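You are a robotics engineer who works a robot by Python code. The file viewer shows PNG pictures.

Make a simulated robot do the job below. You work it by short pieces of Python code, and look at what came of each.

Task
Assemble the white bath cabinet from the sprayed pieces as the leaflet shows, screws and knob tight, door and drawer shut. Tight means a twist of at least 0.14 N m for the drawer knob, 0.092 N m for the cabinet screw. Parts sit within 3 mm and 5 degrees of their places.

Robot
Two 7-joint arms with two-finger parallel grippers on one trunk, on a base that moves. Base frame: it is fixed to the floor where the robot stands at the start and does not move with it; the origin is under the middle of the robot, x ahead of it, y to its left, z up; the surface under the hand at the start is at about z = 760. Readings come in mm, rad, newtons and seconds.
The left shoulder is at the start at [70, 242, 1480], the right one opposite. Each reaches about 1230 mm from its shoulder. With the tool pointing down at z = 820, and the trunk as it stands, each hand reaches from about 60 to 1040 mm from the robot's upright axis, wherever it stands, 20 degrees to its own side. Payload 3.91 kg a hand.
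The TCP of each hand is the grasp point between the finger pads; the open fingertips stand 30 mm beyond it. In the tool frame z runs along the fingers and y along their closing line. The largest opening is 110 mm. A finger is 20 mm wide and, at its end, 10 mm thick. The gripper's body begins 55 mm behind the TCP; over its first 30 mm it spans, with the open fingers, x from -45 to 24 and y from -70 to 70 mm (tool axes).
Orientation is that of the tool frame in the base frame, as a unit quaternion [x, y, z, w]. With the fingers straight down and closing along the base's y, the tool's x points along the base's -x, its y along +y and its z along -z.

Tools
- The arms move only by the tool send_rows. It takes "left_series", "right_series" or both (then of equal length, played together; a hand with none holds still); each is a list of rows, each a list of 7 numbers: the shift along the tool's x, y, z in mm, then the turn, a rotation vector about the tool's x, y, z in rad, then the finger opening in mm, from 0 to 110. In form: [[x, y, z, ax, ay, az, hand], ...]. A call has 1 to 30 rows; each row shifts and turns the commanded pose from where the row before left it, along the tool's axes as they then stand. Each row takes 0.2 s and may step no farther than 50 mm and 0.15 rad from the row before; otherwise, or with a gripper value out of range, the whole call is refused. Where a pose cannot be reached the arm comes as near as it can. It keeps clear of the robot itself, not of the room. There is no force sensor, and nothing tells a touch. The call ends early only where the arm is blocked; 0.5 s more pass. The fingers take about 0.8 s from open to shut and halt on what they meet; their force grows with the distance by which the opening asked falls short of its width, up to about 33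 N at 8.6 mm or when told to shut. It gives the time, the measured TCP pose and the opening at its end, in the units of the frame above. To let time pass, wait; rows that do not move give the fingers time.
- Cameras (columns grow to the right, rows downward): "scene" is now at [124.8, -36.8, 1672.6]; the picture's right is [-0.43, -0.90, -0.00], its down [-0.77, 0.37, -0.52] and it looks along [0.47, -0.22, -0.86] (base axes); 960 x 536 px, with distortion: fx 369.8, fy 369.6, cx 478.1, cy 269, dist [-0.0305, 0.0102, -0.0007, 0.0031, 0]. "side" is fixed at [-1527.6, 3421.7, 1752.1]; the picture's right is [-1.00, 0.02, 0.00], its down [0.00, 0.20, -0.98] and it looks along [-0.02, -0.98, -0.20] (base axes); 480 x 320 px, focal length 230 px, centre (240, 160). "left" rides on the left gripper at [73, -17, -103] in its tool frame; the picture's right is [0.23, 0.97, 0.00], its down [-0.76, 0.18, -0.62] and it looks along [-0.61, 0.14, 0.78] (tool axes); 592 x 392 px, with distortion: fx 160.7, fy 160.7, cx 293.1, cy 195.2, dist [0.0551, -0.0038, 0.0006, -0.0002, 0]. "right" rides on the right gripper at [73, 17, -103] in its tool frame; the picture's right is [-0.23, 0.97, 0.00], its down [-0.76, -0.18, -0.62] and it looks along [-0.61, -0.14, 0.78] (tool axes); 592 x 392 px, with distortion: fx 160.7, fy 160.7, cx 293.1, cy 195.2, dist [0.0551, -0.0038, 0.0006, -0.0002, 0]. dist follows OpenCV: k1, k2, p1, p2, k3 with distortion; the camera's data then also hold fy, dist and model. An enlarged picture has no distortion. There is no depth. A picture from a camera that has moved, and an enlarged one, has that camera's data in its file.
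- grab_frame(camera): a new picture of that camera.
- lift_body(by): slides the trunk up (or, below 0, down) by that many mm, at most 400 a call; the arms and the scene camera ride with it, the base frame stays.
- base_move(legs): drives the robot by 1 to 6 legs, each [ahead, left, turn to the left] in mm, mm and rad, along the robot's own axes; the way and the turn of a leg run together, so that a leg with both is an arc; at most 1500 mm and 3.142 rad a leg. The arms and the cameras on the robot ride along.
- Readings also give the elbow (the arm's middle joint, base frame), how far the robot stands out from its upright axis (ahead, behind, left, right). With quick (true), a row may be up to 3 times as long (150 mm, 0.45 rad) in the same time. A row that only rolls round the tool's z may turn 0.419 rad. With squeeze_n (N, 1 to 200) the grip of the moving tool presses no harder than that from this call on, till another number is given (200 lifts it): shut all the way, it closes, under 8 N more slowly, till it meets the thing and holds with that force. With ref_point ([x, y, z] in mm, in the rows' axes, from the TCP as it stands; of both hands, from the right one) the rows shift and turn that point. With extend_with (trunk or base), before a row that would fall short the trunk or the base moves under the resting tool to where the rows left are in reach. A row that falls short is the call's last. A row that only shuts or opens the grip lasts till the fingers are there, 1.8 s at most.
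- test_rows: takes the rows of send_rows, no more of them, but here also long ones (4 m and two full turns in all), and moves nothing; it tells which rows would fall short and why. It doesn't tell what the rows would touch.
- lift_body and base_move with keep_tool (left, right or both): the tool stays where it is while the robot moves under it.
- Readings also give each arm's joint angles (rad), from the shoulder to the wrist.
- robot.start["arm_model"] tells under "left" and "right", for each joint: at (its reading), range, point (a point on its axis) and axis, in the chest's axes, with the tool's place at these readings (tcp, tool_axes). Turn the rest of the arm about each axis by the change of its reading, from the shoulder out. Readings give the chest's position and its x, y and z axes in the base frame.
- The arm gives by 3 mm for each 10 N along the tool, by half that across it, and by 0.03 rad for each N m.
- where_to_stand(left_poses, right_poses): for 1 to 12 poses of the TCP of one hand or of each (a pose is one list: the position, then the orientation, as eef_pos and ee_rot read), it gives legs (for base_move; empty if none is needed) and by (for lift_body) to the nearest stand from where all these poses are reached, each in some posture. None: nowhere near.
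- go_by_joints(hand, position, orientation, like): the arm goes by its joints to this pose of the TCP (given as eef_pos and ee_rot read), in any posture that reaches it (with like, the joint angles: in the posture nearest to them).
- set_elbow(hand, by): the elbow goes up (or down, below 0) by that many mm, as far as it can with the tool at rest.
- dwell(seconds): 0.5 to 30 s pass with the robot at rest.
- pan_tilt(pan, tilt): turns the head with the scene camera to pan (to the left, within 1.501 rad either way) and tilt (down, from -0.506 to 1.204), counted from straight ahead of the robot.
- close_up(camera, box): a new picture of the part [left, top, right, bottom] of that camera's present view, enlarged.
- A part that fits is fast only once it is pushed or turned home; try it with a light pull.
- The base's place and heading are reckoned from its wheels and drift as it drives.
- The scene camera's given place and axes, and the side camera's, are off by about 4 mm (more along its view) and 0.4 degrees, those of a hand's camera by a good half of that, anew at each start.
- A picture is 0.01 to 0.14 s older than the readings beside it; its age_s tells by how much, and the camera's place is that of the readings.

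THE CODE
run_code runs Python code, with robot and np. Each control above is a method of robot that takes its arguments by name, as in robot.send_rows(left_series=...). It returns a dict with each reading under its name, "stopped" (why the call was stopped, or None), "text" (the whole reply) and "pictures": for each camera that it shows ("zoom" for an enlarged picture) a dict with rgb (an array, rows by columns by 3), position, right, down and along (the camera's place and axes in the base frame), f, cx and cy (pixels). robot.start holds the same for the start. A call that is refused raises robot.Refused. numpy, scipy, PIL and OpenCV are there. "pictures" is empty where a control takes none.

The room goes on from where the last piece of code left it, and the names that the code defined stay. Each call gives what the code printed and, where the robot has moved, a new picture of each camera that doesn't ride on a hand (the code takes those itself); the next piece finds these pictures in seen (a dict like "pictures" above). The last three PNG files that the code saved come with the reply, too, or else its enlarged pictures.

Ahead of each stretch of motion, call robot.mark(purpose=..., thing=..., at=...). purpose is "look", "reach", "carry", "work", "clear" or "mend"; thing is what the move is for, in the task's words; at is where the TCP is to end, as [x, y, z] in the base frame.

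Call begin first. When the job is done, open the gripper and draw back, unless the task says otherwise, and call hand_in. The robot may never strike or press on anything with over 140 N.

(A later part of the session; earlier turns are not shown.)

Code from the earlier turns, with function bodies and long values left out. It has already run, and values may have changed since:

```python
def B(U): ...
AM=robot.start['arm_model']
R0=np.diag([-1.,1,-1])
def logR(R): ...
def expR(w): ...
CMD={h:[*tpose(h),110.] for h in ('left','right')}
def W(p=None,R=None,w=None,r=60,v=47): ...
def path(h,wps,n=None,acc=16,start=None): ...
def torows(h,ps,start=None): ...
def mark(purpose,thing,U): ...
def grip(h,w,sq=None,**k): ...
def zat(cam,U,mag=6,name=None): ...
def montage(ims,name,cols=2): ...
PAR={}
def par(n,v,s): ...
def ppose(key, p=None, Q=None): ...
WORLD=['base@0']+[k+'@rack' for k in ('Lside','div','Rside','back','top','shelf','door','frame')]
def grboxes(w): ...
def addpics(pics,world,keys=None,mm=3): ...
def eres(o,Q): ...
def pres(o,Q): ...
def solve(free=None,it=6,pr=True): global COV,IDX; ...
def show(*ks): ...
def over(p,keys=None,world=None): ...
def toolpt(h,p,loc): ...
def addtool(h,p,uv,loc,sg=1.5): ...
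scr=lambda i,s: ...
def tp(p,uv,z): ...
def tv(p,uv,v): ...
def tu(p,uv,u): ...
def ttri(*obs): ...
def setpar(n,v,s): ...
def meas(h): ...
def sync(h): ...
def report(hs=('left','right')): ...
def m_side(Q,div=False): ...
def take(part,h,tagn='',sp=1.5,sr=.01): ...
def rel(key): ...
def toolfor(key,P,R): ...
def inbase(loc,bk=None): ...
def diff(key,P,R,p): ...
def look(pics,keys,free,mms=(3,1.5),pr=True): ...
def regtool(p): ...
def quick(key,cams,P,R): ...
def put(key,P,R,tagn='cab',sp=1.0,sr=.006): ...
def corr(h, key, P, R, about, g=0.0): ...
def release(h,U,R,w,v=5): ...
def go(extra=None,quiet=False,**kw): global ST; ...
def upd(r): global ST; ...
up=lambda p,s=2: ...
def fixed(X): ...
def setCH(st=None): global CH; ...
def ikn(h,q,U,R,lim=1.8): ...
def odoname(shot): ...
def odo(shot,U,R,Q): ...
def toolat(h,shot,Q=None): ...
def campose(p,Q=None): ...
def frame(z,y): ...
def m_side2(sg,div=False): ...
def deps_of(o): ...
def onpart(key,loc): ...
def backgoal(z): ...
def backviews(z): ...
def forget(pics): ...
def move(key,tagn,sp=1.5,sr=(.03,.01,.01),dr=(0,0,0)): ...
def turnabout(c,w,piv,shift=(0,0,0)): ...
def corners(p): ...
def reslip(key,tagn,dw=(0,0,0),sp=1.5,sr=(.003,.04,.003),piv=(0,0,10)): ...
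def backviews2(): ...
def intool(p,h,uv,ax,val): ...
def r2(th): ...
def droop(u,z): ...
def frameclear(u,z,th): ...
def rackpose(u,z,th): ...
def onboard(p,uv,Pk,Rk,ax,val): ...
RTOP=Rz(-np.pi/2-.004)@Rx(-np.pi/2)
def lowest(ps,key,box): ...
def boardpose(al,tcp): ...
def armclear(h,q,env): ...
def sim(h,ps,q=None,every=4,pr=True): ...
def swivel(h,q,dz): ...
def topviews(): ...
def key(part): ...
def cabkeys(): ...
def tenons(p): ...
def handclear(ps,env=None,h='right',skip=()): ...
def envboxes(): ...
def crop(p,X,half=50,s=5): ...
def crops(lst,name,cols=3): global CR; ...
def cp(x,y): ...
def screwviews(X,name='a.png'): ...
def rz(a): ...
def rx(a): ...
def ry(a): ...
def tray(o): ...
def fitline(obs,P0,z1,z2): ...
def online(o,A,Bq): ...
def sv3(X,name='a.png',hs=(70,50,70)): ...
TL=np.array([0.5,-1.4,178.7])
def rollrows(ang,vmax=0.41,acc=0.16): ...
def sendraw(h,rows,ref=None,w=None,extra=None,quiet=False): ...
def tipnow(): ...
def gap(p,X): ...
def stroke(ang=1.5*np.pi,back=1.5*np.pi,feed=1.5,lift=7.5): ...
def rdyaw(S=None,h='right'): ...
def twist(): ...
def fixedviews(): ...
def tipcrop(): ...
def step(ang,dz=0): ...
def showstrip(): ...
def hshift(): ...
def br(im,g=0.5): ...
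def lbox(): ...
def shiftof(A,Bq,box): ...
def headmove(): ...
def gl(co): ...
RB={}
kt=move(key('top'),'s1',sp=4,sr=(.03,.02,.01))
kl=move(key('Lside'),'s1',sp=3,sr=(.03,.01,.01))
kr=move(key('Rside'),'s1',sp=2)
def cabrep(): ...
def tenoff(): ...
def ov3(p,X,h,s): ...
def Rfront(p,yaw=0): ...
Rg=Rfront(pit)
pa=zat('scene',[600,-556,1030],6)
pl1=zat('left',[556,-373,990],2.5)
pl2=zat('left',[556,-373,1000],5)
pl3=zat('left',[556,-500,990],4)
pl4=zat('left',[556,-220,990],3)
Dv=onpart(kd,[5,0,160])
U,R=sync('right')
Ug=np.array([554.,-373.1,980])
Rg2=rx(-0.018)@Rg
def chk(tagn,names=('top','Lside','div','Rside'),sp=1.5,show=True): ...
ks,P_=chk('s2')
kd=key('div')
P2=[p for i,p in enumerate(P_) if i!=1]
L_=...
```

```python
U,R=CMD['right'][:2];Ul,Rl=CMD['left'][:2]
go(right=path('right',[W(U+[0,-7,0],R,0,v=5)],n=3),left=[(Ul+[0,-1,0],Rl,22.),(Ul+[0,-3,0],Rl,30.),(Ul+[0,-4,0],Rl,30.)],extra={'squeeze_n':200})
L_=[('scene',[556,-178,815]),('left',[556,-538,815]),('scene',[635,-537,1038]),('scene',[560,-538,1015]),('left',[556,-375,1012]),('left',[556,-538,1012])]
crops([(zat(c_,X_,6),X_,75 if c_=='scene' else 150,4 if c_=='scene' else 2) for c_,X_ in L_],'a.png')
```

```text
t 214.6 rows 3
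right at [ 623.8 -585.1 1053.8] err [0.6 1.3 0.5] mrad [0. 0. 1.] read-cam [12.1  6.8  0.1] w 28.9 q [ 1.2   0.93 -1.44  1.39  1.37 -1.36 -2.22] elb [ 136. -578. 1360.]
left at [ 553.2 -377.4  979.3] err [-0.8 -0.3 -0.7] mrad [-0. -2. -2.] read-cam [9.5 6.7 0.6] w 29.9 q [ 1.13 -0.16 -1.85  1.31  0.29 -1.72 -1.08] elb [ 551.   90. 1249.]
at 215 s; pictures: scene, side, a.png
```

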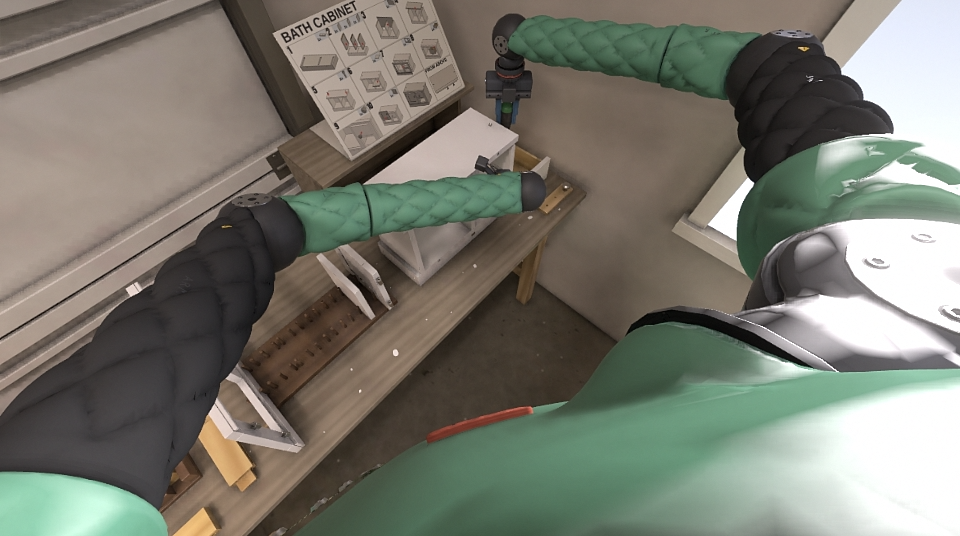

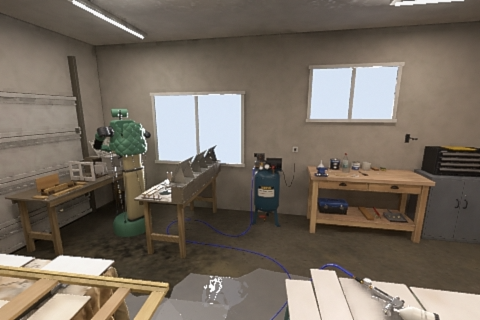

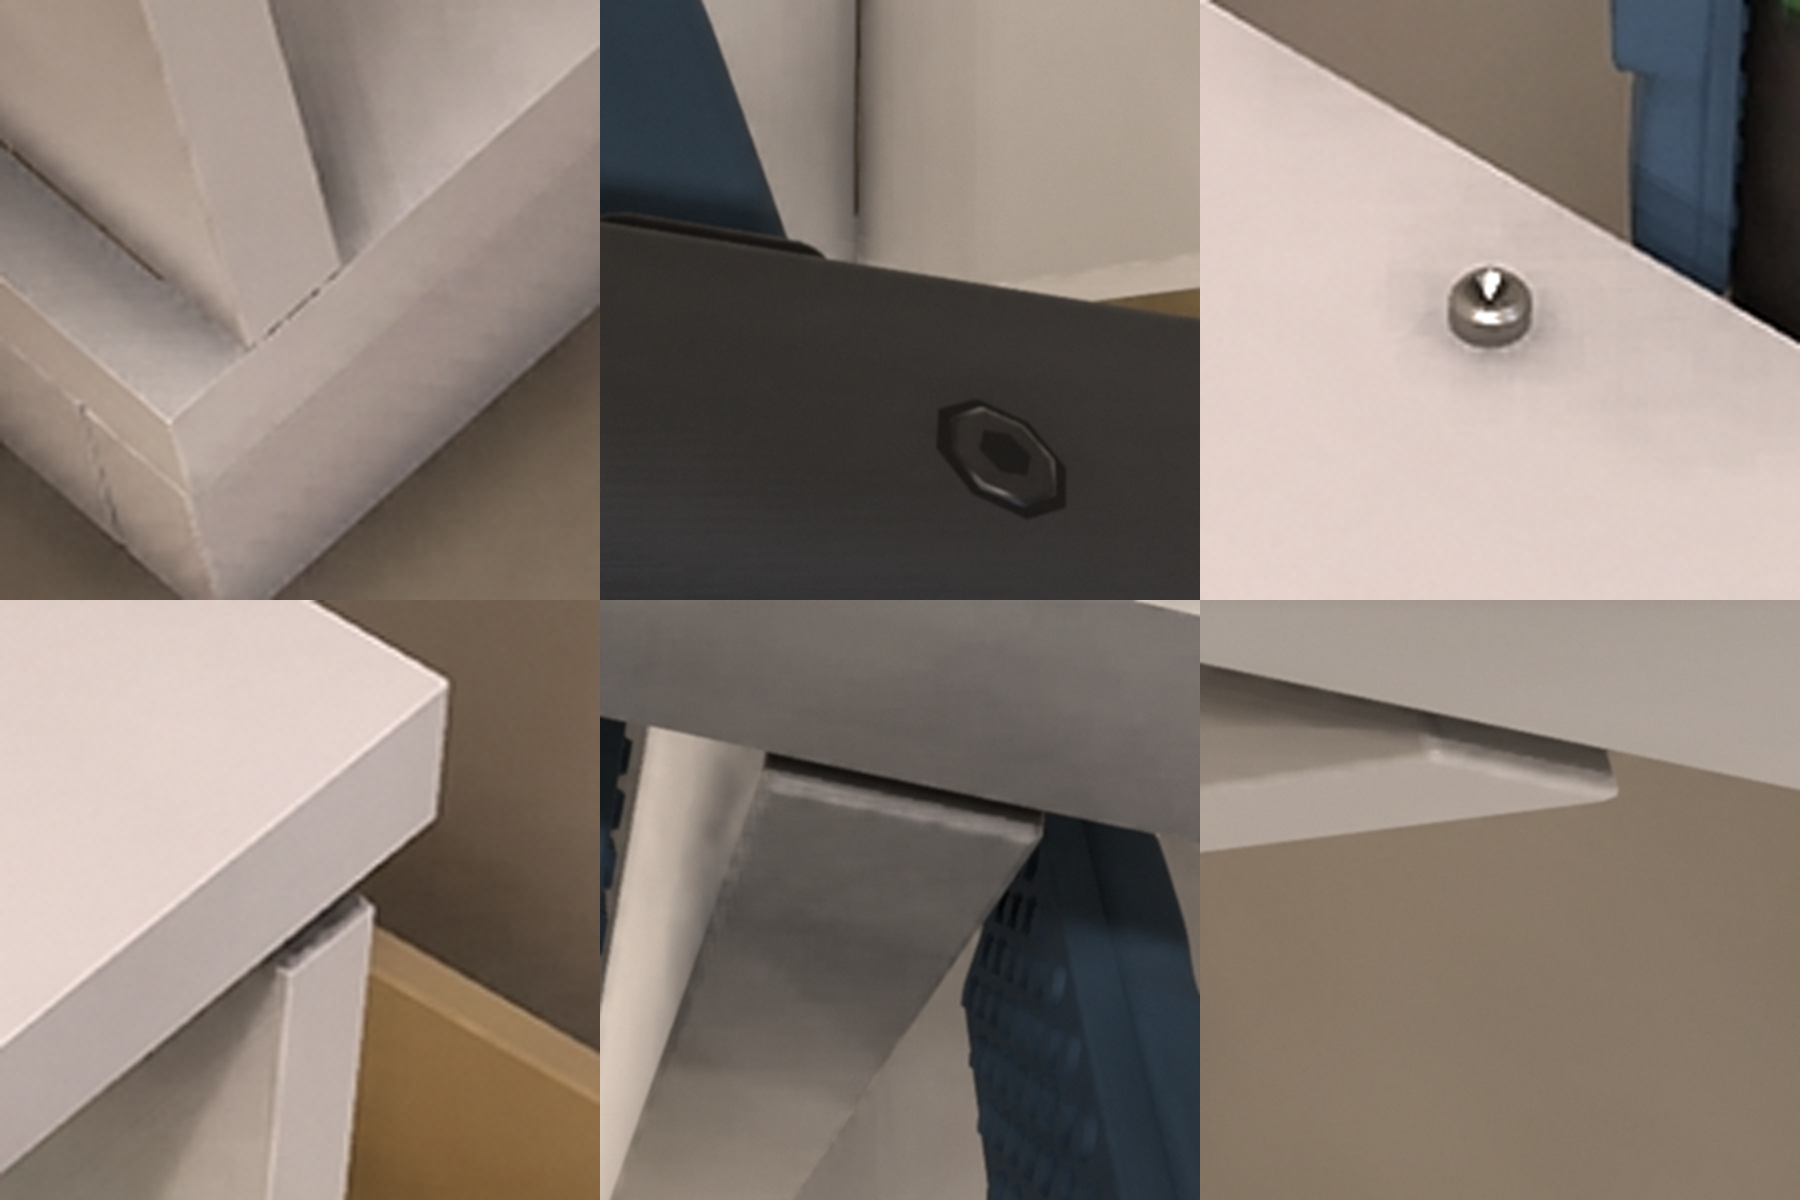

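```python
forget(P_)
Pb,Rb_=ppose('base@0');Rt0=Rb_@rx(-0.0165)
def setk(part,tagn,P,R,sp,sr):
    old=key(part);nk=part+'@'+tagn;PAR.pop(nk,None);RB[nk]=R;par(nk,[*P,0,0,0],np.r_[np.ones(3)*sp,sr]);WORLD[WORLD.index(old)]=nk;return nk
kl=setk('Lside','s3',inbase([0,180,0.2])[0],Rt0,[.5,.5,.2],(.002,.001,.004))
kt=setk('top','s3',inbase([0,180,0.2])[0]+Rt0@[-0.5,-180,209.5],Rt0@rz(.004)@RTOP,[1,.7,.3],(.002,.002,.005))
kd=setk('div','s3',inbase([0,-20,0.1])[0],Rt0,[.5,.5,.2],(.005,.001,.004))
kr=setk('Rside','s3',inbase([0,-180,0.1])[0],Rt0,[.5,.5,.2],(.008,.001,.004))
P_=[zat('scene',[600,-540,1010],6),zat('scene',[700,-330,1040],6),zat('left',[556,-373,1000],4),zat('left',[556,-540,1010],6),zat('left',[620,-530,930],4),zat('left',[556,-200,1000],3),zat('scene',[556,-200,830],6),zat('right',[690,-540,1030],2),zat('right',[600,-545,900],3)]
ks=[kt,kl,kd,kr];look(P_,ks+['base@0'],ks,mms=(1.5,1.0,0.7));cabrep();tenoff()
montage([over(p)[:393,:592] if p['cam']!='scene' else over(p)[70:463,184:776] for p in P_],'a.png',3)
```

```text
n 548 median 0.31 >3: 0.0
Lside [-0.   0.1  0.2] mrad [-17.4  -0.2  -1.4]
div [ 0.1 -0.1  0.1] mrad [-17.6   0.1  -0.1]
Rside [ 0.  -0.   0.1] mrad [-5.2 -0.2 -3.1]
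back [ 0.  -0.   0.1] mrad [-0.  0. -0.]
top [-0.9  4.   3.2] mrad [-16.5   0.5   4.1]
Lside tenon ends vs slot [array([ 1.6, -0.3, -0.1]), array([ 1.6, -1. , -0.1])]
div tenon ends vs slot [array([ 0.9, -0.4, -3.5]), array([ 0.9, -0.9, -3.5])]
Rside tenon ends vs slot [array([ 0.1, -2.9, -6.2]), array([ 0.1, -3.7, -6.1])]
at 215 s; pictures: a.png
```

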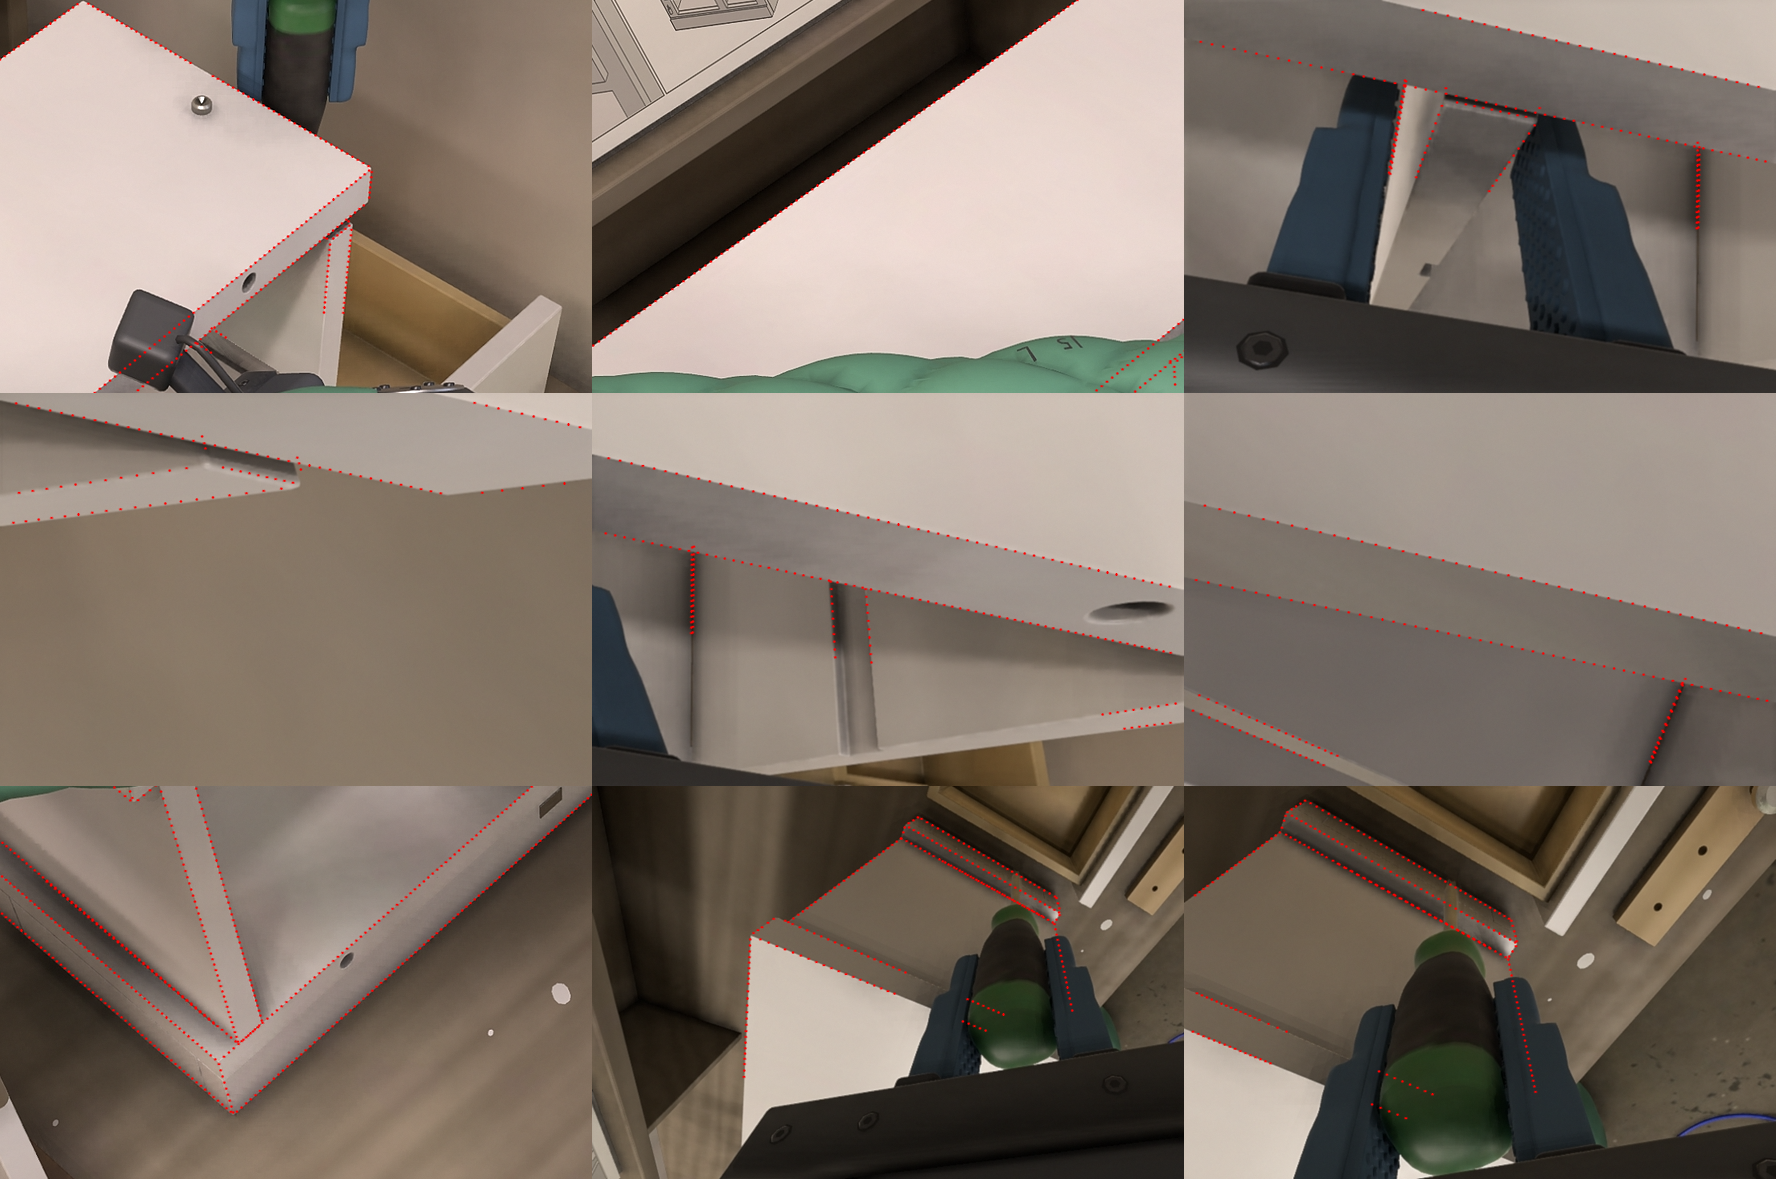

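```python
Ul,Rl=sync('left');Sv=onpart(kr,[5,0,160]);print(Sv)
Ug=np.array([554.,Sv[1],980]);Rg2=rx(-0.008)@Rg
pm=path('left',[W(Ul-52*Rl[:,2],Rg2,32,r=22,v=30),W(Ug-52*Rg[:,2],Rg2,32,r=22),W(Ug,Rg2,28,v=20)])
print(len(pm),sim('left',pm,every=3)[1:],handclear(pm,h='left'))
print([b[0].round() for b in pm])
```

```text
[ 560.23 -536.97  972.47]
2 [ 511. -400. 1008.] [ 1.13 -0.25 -1.83  1.3   0.32 -1.79 -1.11] elb [ 525.   53. 1252.] wr [ 345. -396. 1123.] (125, 'fore-top@s3') 
5 [ 514. -530. 1007.] [ 0.91 -0.34 -1.51  1.09 -0.07 -1.62 -1.4 ] elb [ 444.   35. 1175.] wr [ 362. -457. 1130.] (117, 'fore-top@s3') ERR 0.20
8 [ 554. -537.  980.] [ 0.91 -0.34 -1.51  1.   -0.06 -1.52 -1.4 ] elb [ 446.   34. 1178.] wr [ 398. -459. 1107.] (102, 'fore-top@s3') ERR 0.21
left min clearance (97, 'fore-top@s3') max err 0.274 limit margin 0.06
9 (97, np.float64(0.2740404933795758), np.float64(0.0599553105120329)) (6, 'Rside@s3', 8)
[array([ 547., -377.,  983.]), array([ 528., -376.,  996.]), array([ 511., -400., 1008.]), array([ 511., -446., 1009.]), array([ 511., -492., 1009.]), array([ 514., -530., 1007.]), array([ 532., -537.,  995.]), array([ 548., -537.,  984.]), array([ 554., -537.,  980.])]
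at 215 s; pictures: none, as the robot has not moved
```

```python
print(np.round(AM['left']['range'],2).tolist())
for pit_,yw_ in ((0.6,0),(0.9,0),(0.3,0),(0.6,-0.4),(0.6,-0.7)):
    Rq=Rfront(pit_,yw_);Uq=np.array([554.,-537,975])
    pm=path('left',[W(Ul-52*Rl[:,2],Rg2,32,r=22,v=30),W(Uq-[45,0,-28],Rq,32,r=22),W(Uq,Rq,28,v=20)])
    q,c,e,m=sim('left',pm,pr=False)
    print(pit_,yw_,c,round(e,3),round(m,2),q.round(2),'|',robot.test_rows(left_series=torows('left',pm))['text'][:330])
```

```text
[[-1.15, 2.97], [-0.4, 2.57], [-2.57, 2.57], [0.03, 2.51], [-2.86, 2.86], [-2.01, 2.01], [-3.0, 3.0]]
0.6 0 97 0.277 0.06 [ 0.91 -0.35 -1.51  0.99 -0.06 -1.52 -1.4 ] | left hand would fall short: row 5, 6, 7 (row 5: joint 2 at its end (1 is at the shoulder); short by 6.0 mm and 0.0 rad; no clear posture reaches the last pose from here; it does with the base 0.0 mm ahead and -100.0 to the left; it does with the tool turned by [-0.297, 0.052, -0.436] rad about the base axes; with extend_with the
0.9 0 41 0.383 0.04 [ 1.06 -0.36 -1.61  0.81  0.43 -1.54 -1.33] | left hand would fall short: row 6, 7, 8 (row 6: joint 2 at its end (1 is at the shoulder); short by 8.0 mm and 0.017 rad; no clear posture reaches the last pose from here; it does with the base 0.0 mm ahead and -100.0 to the left; it does with the tool turned by [-0.401, 0.07, -0.332] rad about the base axes; with extend_with th
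0.3 0 81 0.392 0.01 [ 0.83 -0.38 -1.54  0.78 -0.41 -1.64 -1.41] | left hand would fall short: row 6, 7, 8, 9, 10 (row 6: the arm would meet the robot's body; short by 30.0 mm and 0.052 rad; no clear posture reaches the last pose from here; it does with the base 71.0 mm ahead and -71.0 to the left; it does with the tool turned by [-0.157, 0.035, -0.506] rad about the base axes; with extend_with
0.6 -0.4 97 0.0 0.01 [ 1.03 -0.39 -1.72  0.9   0.12 -1.26 -1.48] | every row is in reach
0.6 -0.7 80 0.0 0.08 [ 1.19 -0.32 -1.94  1.04  0.28 -1.01 -1.47] | every row is in reach
at 215 s; pictures: scene, side
```

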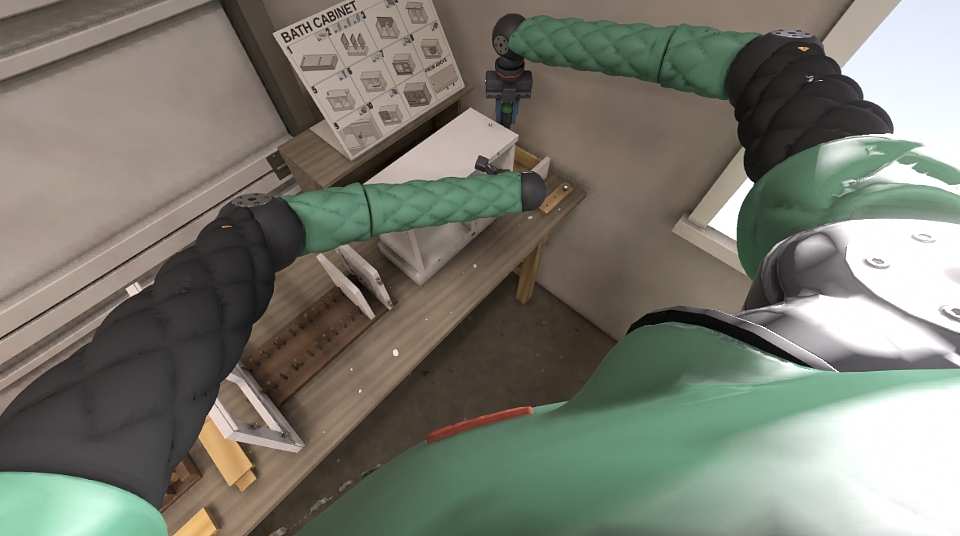

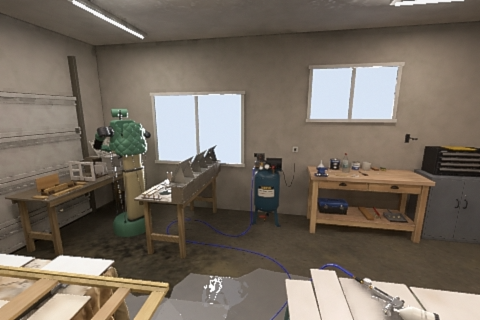

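```python
U,R=sync('right');al=0.36
Rp_=rx(al)@rz(2.95)@R0;print(Rp_[:,2])
Pc=onpart(kr,[130,-7.4,157]);print(Pc)
TS=TL-[0,0,3.5]
Up=Pc+[0,-3.2-3,0]-Rp_@TS
prr=path('right',[W((U+Up)/2+[0,-14,10],expR(0.5*logR(Rp_@R.T))@R,0,r=60),W(Up+[0,-8,0],Rp_,0,r=6,v=30),W(Up,Rp_,0,v=10)])
print(len(prr),sim('right',prr,every=2)[1:],handclear(prr))
def shaftclear(ps):
    out=[]
    for U_,R_,w_ in ps:
        X=np.array([U_+R_@[0.3,-1,z] for z in np.arange(30,179,3)]);rr=np.array([16 if z<77 else 3 for z in np.arange(30,179,3)]);best=(1e9,'')
        for n,P__,R__,(lo,hi) in envboxes():
            Y=(X-P__)@R__;d=(np.linalg.norm(np.maximum(0,np.maximum(lo-Y,Y-np.array(hi))),axis=1)-rr).min();best=min(best,(round(d),n))
        out.append(best)
    return out
print(shaftclear(prr));print(robot.test_rows(right_series=torows('right',prr))['text'][:200])
```

```text
[ 0.    0.35 -0.94]
[ 685.18 -545.3   969.55]
1 [ 630. -592. 1065.] [ 1.2   0.95 -1.42  1.37  1.43 -1.37 -2.34] elb [ 129. -581. 1363.] wr [ 619. -596. 1261.] (59, 'upper-win') 
3 [ 648. -608. 1093.] [ 1.22  0.93 -1.38  1.27  1.55 -1.4  -2.62] elb [ 143. -578. 1368.] wr [ 634. -632. 1288.] (63, 'upper-win') 
5 [ 665. -617. 1114.] [ 1.24  0.9  -1.34  1.17  1.64 -1.46 -2.87] elb [ 162. -572. 1369.] wr [ 651. -660. 1305.] (56, 'fore-wall') 
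7 [ 679. -621. 1127.] [ 1.23  0.93 -1.33  1.13  1.73 -1.49 -2.97] elb [ 146. -578. 1370.] wr [ 626. -703. 1302.] (13, 'fore-wall') ERR 0.22
9 [ 684. -614. 1133.] [ 1.26  0.88 -1.33  1.17  1.71 -1.49 -2.97] elb [ 172. -570. 1374.] wr [ 663. -652. 1325.] (64, 'fore-wall') ERR 0.13
right min clearance (13, 'fore-wall') max err 0.216 limit margin 0.03
10 (13, np.float64(0.21591678532273093), np.float64(0.031157864582410877)) (19, 'top@s3', 0)
[(14, 'drawer'), (20, 'top@s3'), (24, 'top@s3'), (26, 'top@s3'), (28, 'top@s3'), (25, 'Rside@s3'), (20, 'Rside@s3'), (15, 'Rside@s3'), (10, 'Rside@s3'), (3, 'Rside@s3')]
right hand would fall short: row 8, 9 (row 8: joint 7 at its end (1 is at the shoulder); short by 9.0 mm and 0.07 rad; another posture of the arm reaches the last pose; with extend_with the robot look
at 215 s; pictures: scene, side
```

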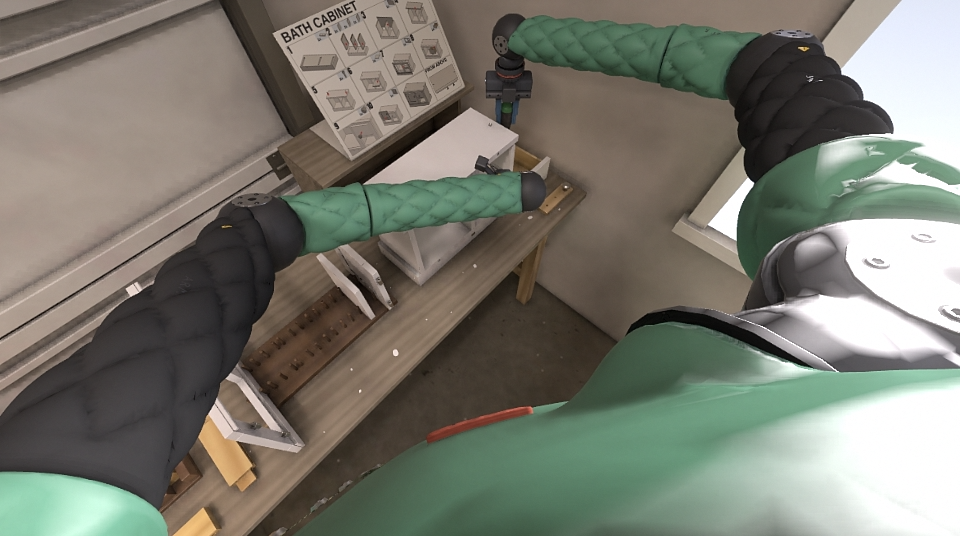

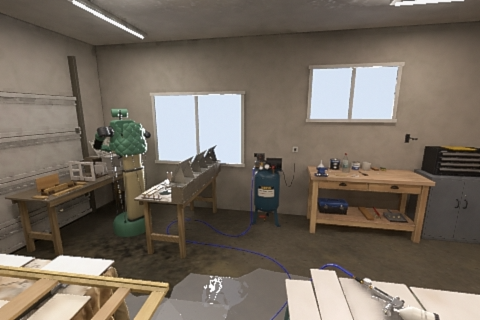

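```python
Rp_=rx(al)@rz(2.74)@R0;Up=Pc+[0,-3.2-2.5,0]-Rp_@TS
prr=path('right',[W((U+Up)/2+[0,-6,10],expR(0.5*logR(Rp_@R.T))@R,0,r=60),W(Up+[0,-6,0],Rp_,0,r=5,v=30),W(Up,Rp_,0,v=10)])
q,c,e,m=sim('right',prr,every=2);tr=robot.test_rows(right_series=torows('right',prr))['text'][:200];print(shaftclear(prr),tr)
assert c>30 and e<0.01 and tr.startswith('every')
mark('mend','right side',Up)
go(right=prr)
U,R=meas('right');print('shoulder of bit',(U+R@TS).round(1))
def jointviews():
    L_=[('right',Pc),('right',[726,-545,1010]),('scene',[635,-537,1038]),('scene',[560,-538,1015]),('left',[556,-375,1012]),('left',[556,-538,1012])]
    crops([(zat(c_,X_,6),X_,75 if c_=='scene' else 150,4 if c_=='scene' else 2) for c_,X_ in L_],'a.png')
jointviews()
```

```text
1 [ 631. -591. 1066.] [ 1.2   0.95 -1.41  1.37  1.44 -1.37 -2.32] elb [ 130. -581. 1363.] wr [ 621. -596. 1262.] (59, 'upper-win') 
3 [ 651. -603. 1096.] [ 1.22  0.92 -1.37  1.27  1.56 -1.42 -2.56] elb [ 147. -577. 1367.] wr [ 638. -631. 1291.] (65, 'upper-win') 
5 [ 669. -613. 1118.] [ 1.24  0.88 -1.34  1.15  1.66 -1.48 -2.77] elb [ 169. -569. 1369.] wr [ 658. -661. 1308.] (55, 'fore-wall') 
7 [ 683. -619. 1132.] [ 1.25  0.84 -1.31  1.05  1.73 -1.55 -2.93] elb [ 191. -561. 1369.] wr [ 674. -682. 1317.] (34, 'fore-wall') 
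8 [ 684. -614. 1133.] [ 1.25  0.84 -1.31  1.06  1.73 -1.55 -2.92] elb [ 191. -561. 1369.] wr [ 675. -677. 1318.] (39, 'fore-wall') 
right min clearance (34, 'fore-wall') max err 0.0 limit margin 0.07
[(15, 'drawer'), (18, 'top@s3'), (20, 'top@s3'), (20, 'top@s3'), (21, 'Rside@s3'), (16, 'Rside@s3'), (12, 'Rside@s3'), (8, 'Rside@s3'), (2, 'Rside@s3')] every row is in reach
t 216.8 rows 9
right at [ 682.1 -611.8 1135.2] err [-2.1  1.9  2. ] mrad [-7. -1.  1.] read-cam [12.5  7.8  0.4] w 28.9 q [ 1.26  0.82 -1.31  1.08  1.71 -1.54 -2.91] elb [ 198. -560. 1371.]
shoulder of bit [ 683.2 -550.3  971.1]
at 217 s; pictures: scene, side, a.png
```

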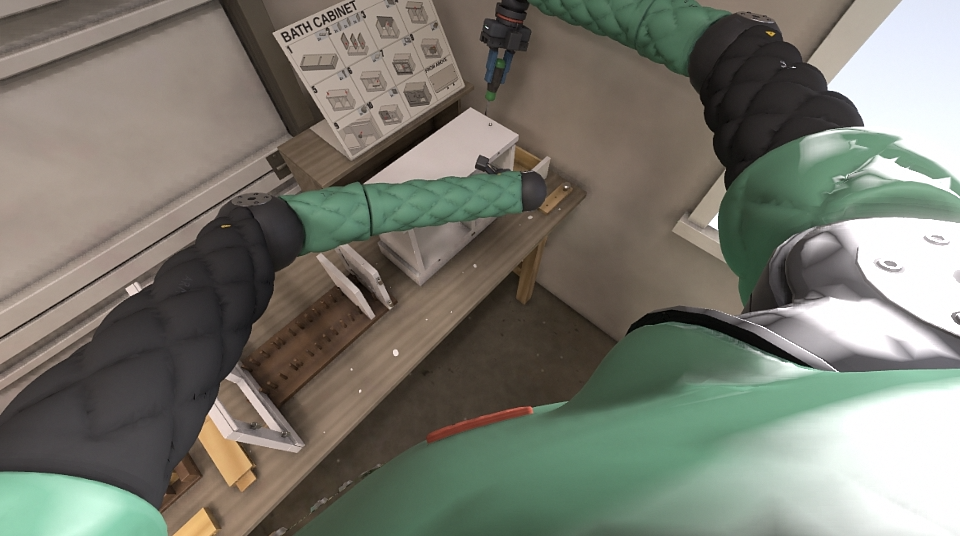

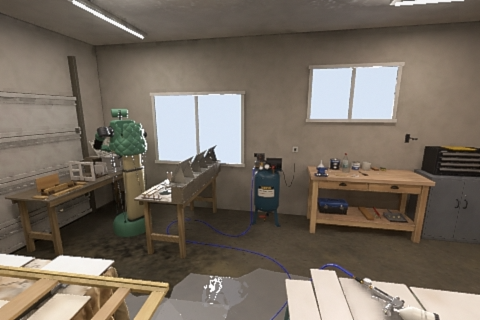

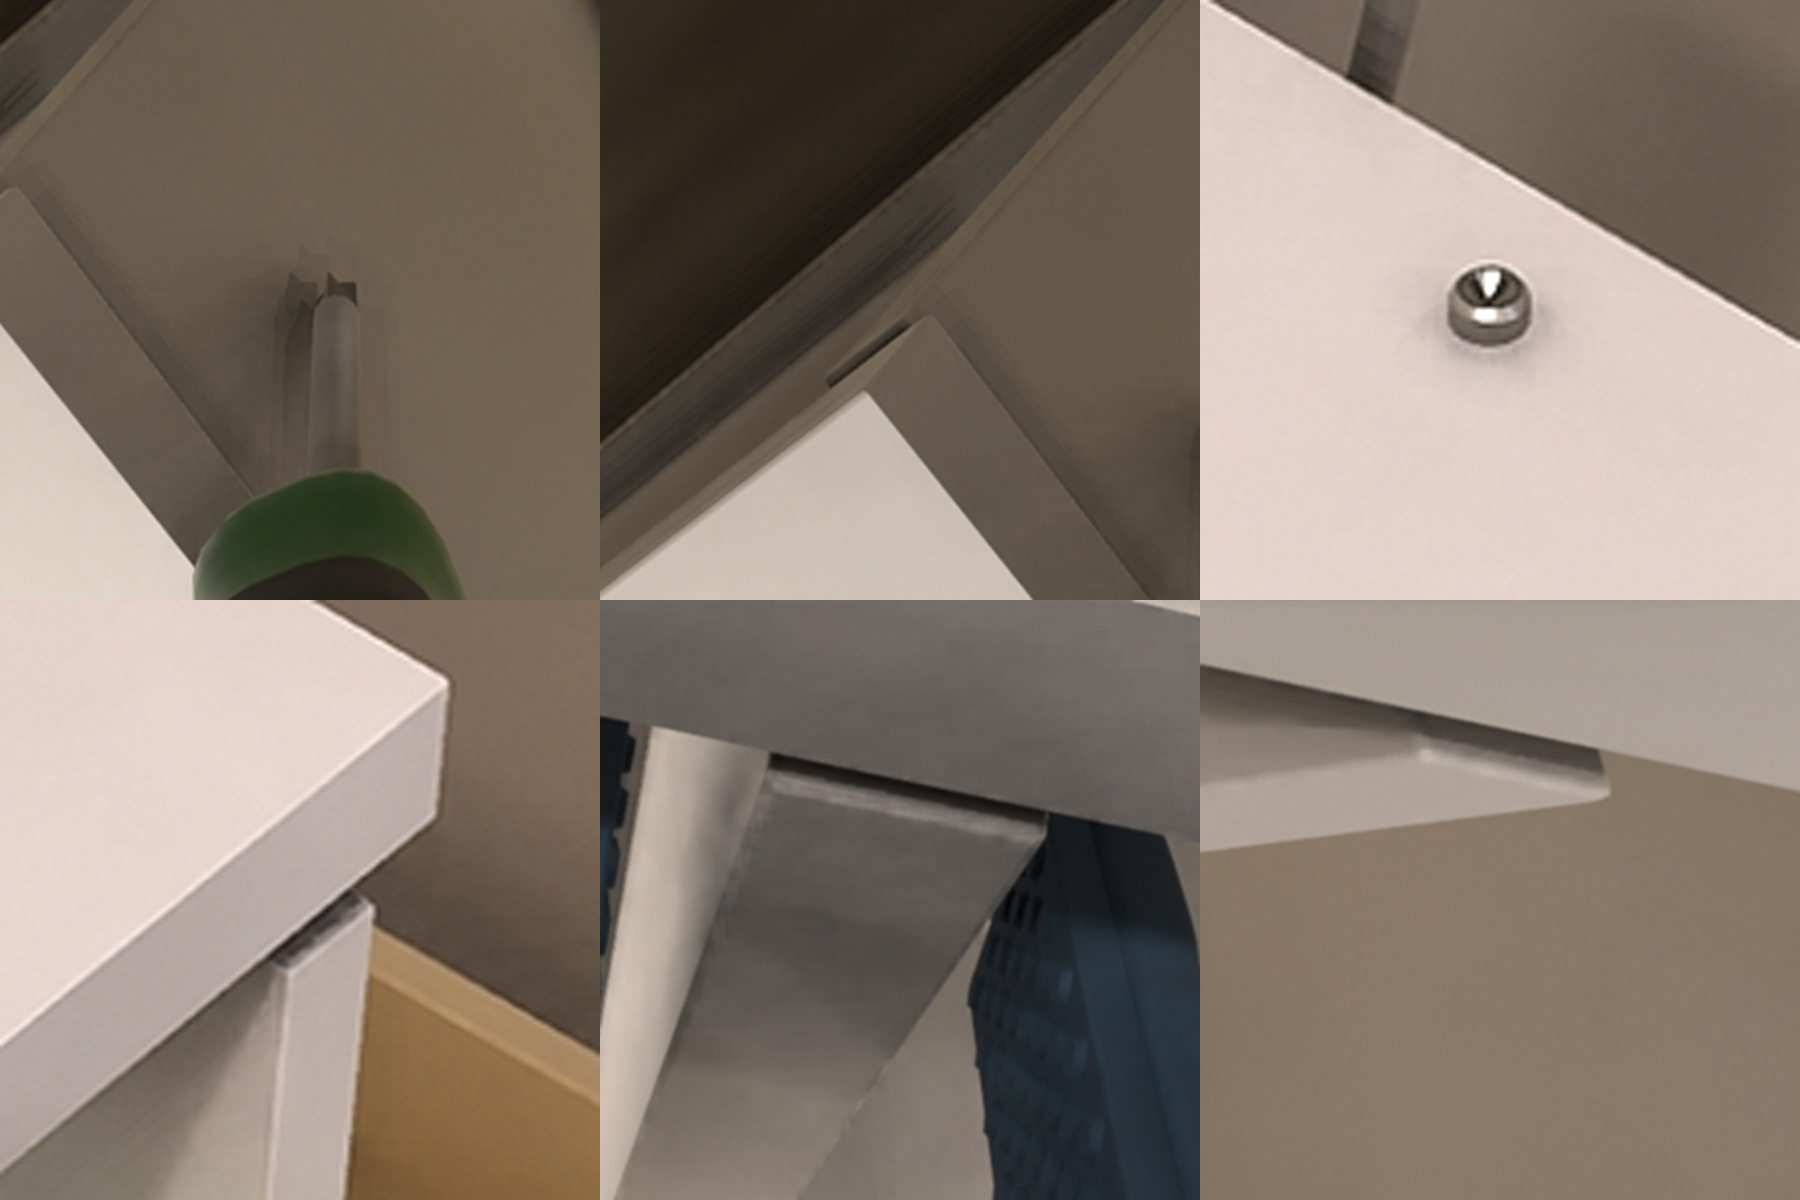

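```python
U,R=CMD['right'][:2]
go(right=path('right',[W(U+[0,7,0],R,0,v=1.5)]))
U,R=meas('right');print('shoulder of bit',(U+R@TS).round(1));jointviews()
```

```text
t 218.4 rows 7
right at [ 682.9 -607.7 1133.4] err [-1.3 -0.9  0.2] mrad [-13.  -3.  -2.] read-cam [12.8  8.9 -0.7] w 28.9 q [ 1.25  0.82 -1.31  1.1   1.71 -1.53 -2.89] elb [ 195. -561. 1370.]
shoulder of bit [ 684.4 -547.   969. ]
at 218 s; pictures: scene, side, a.png
```

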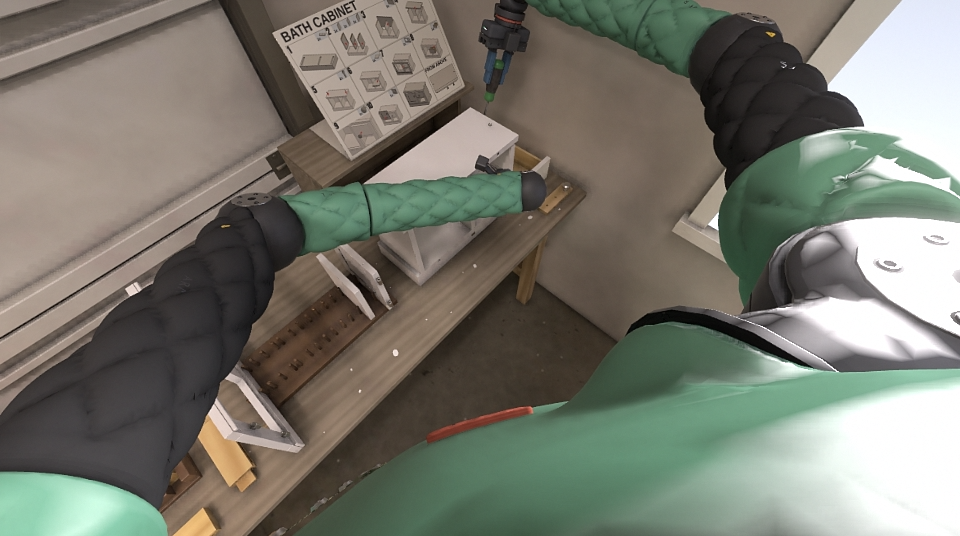

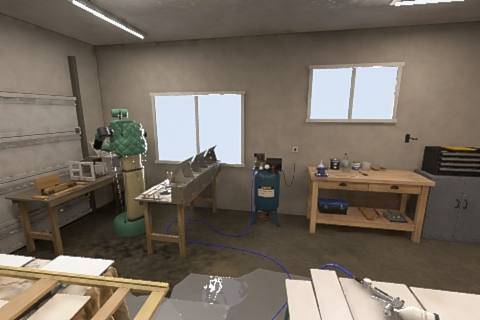

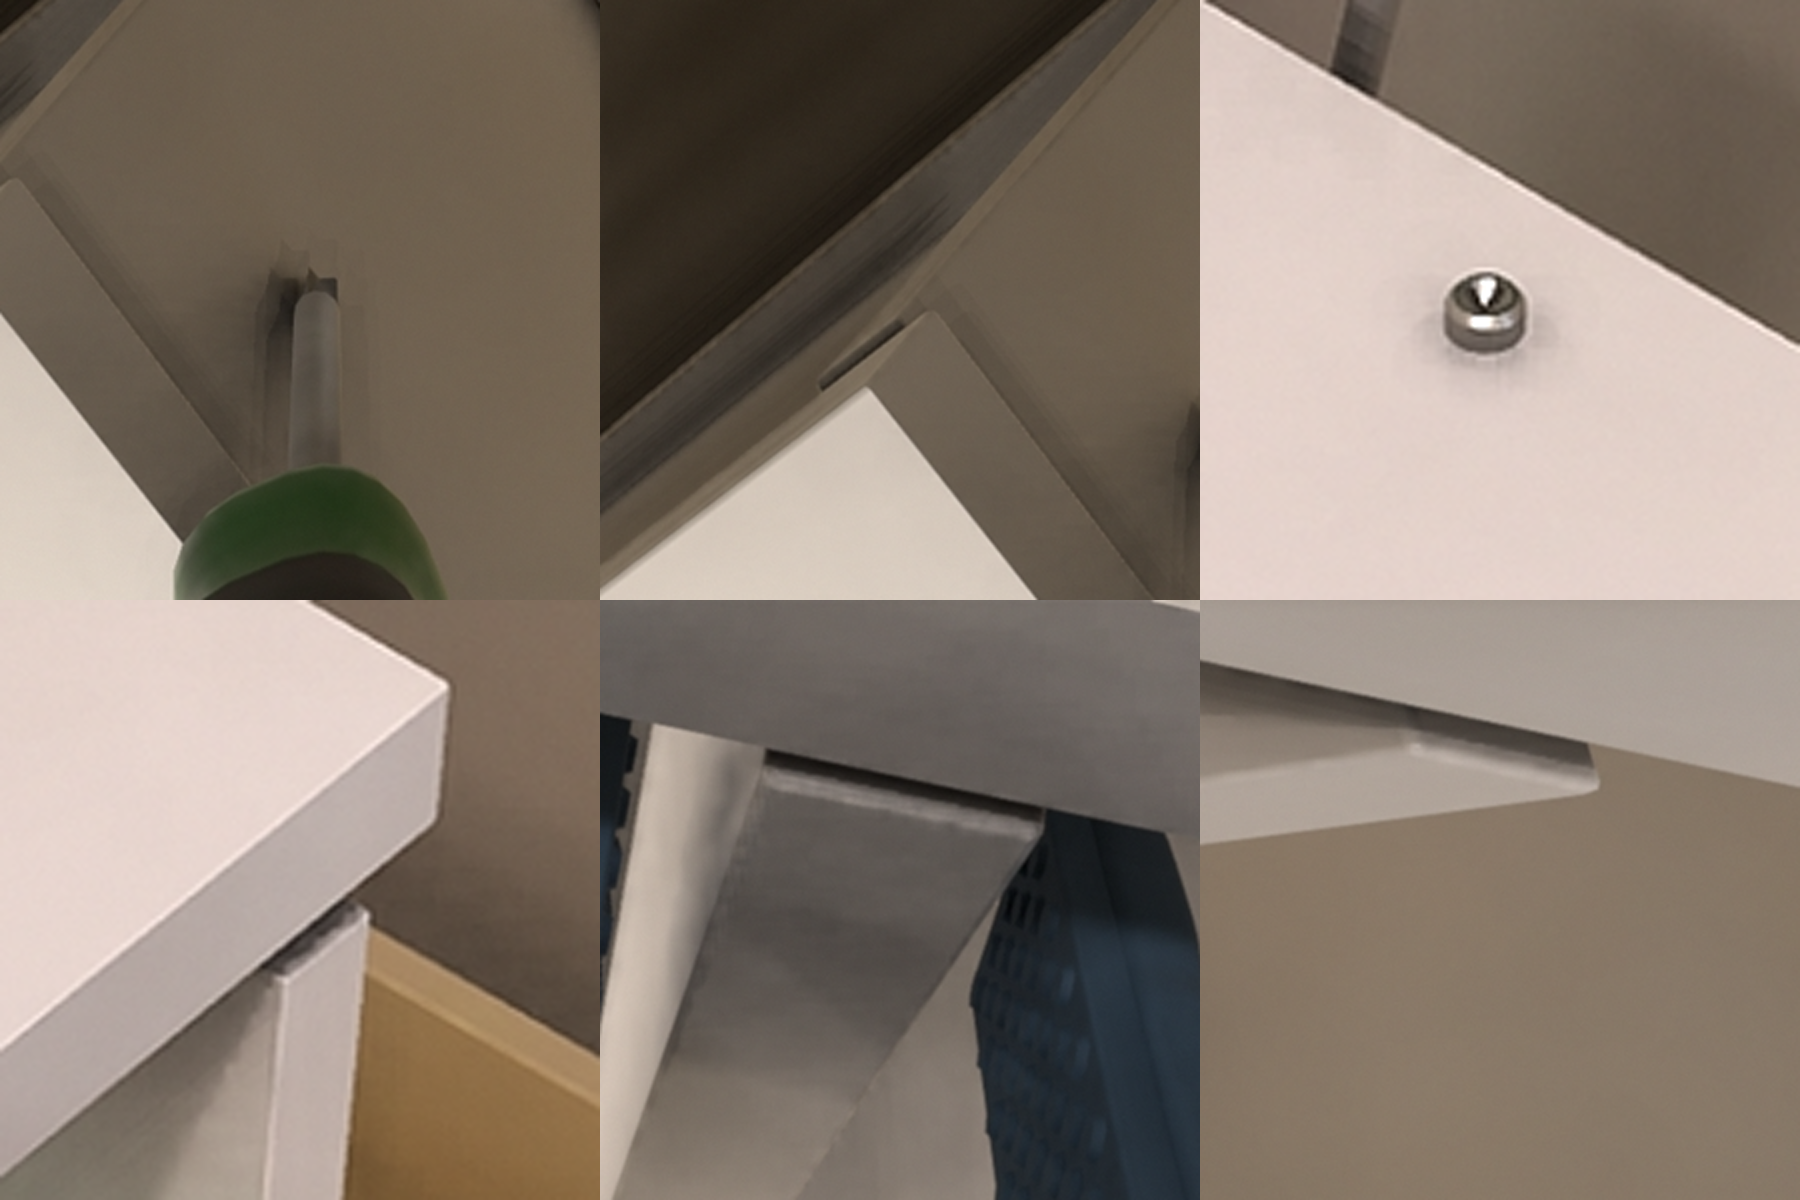

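```python
U,R=CMD['right'][:2]
go(right=path('right',[W(U+[0,3.2,0],R,0,v=0.8)]))
U,R=meas('right');print('shoulder of bit',(U+R@TS).round(1));jointviews()
```

```text
t 219.7 rows 6
right at [ 682.2 -605.8 1133.7] err [-2.  -2.3  0.6] mrad [-24.  -1.  -1.] read-cam [13.2  8.5  0.4] w 28.9 q [ 1.25  0.82 -1.31  1.11  1.7  -1.53 -2.88] elb [ 194. -561. 1372.]
shoulder of bit [ 683.4 -547.1  968.6]
at 220 s; pictures: scene, side, a.png
```

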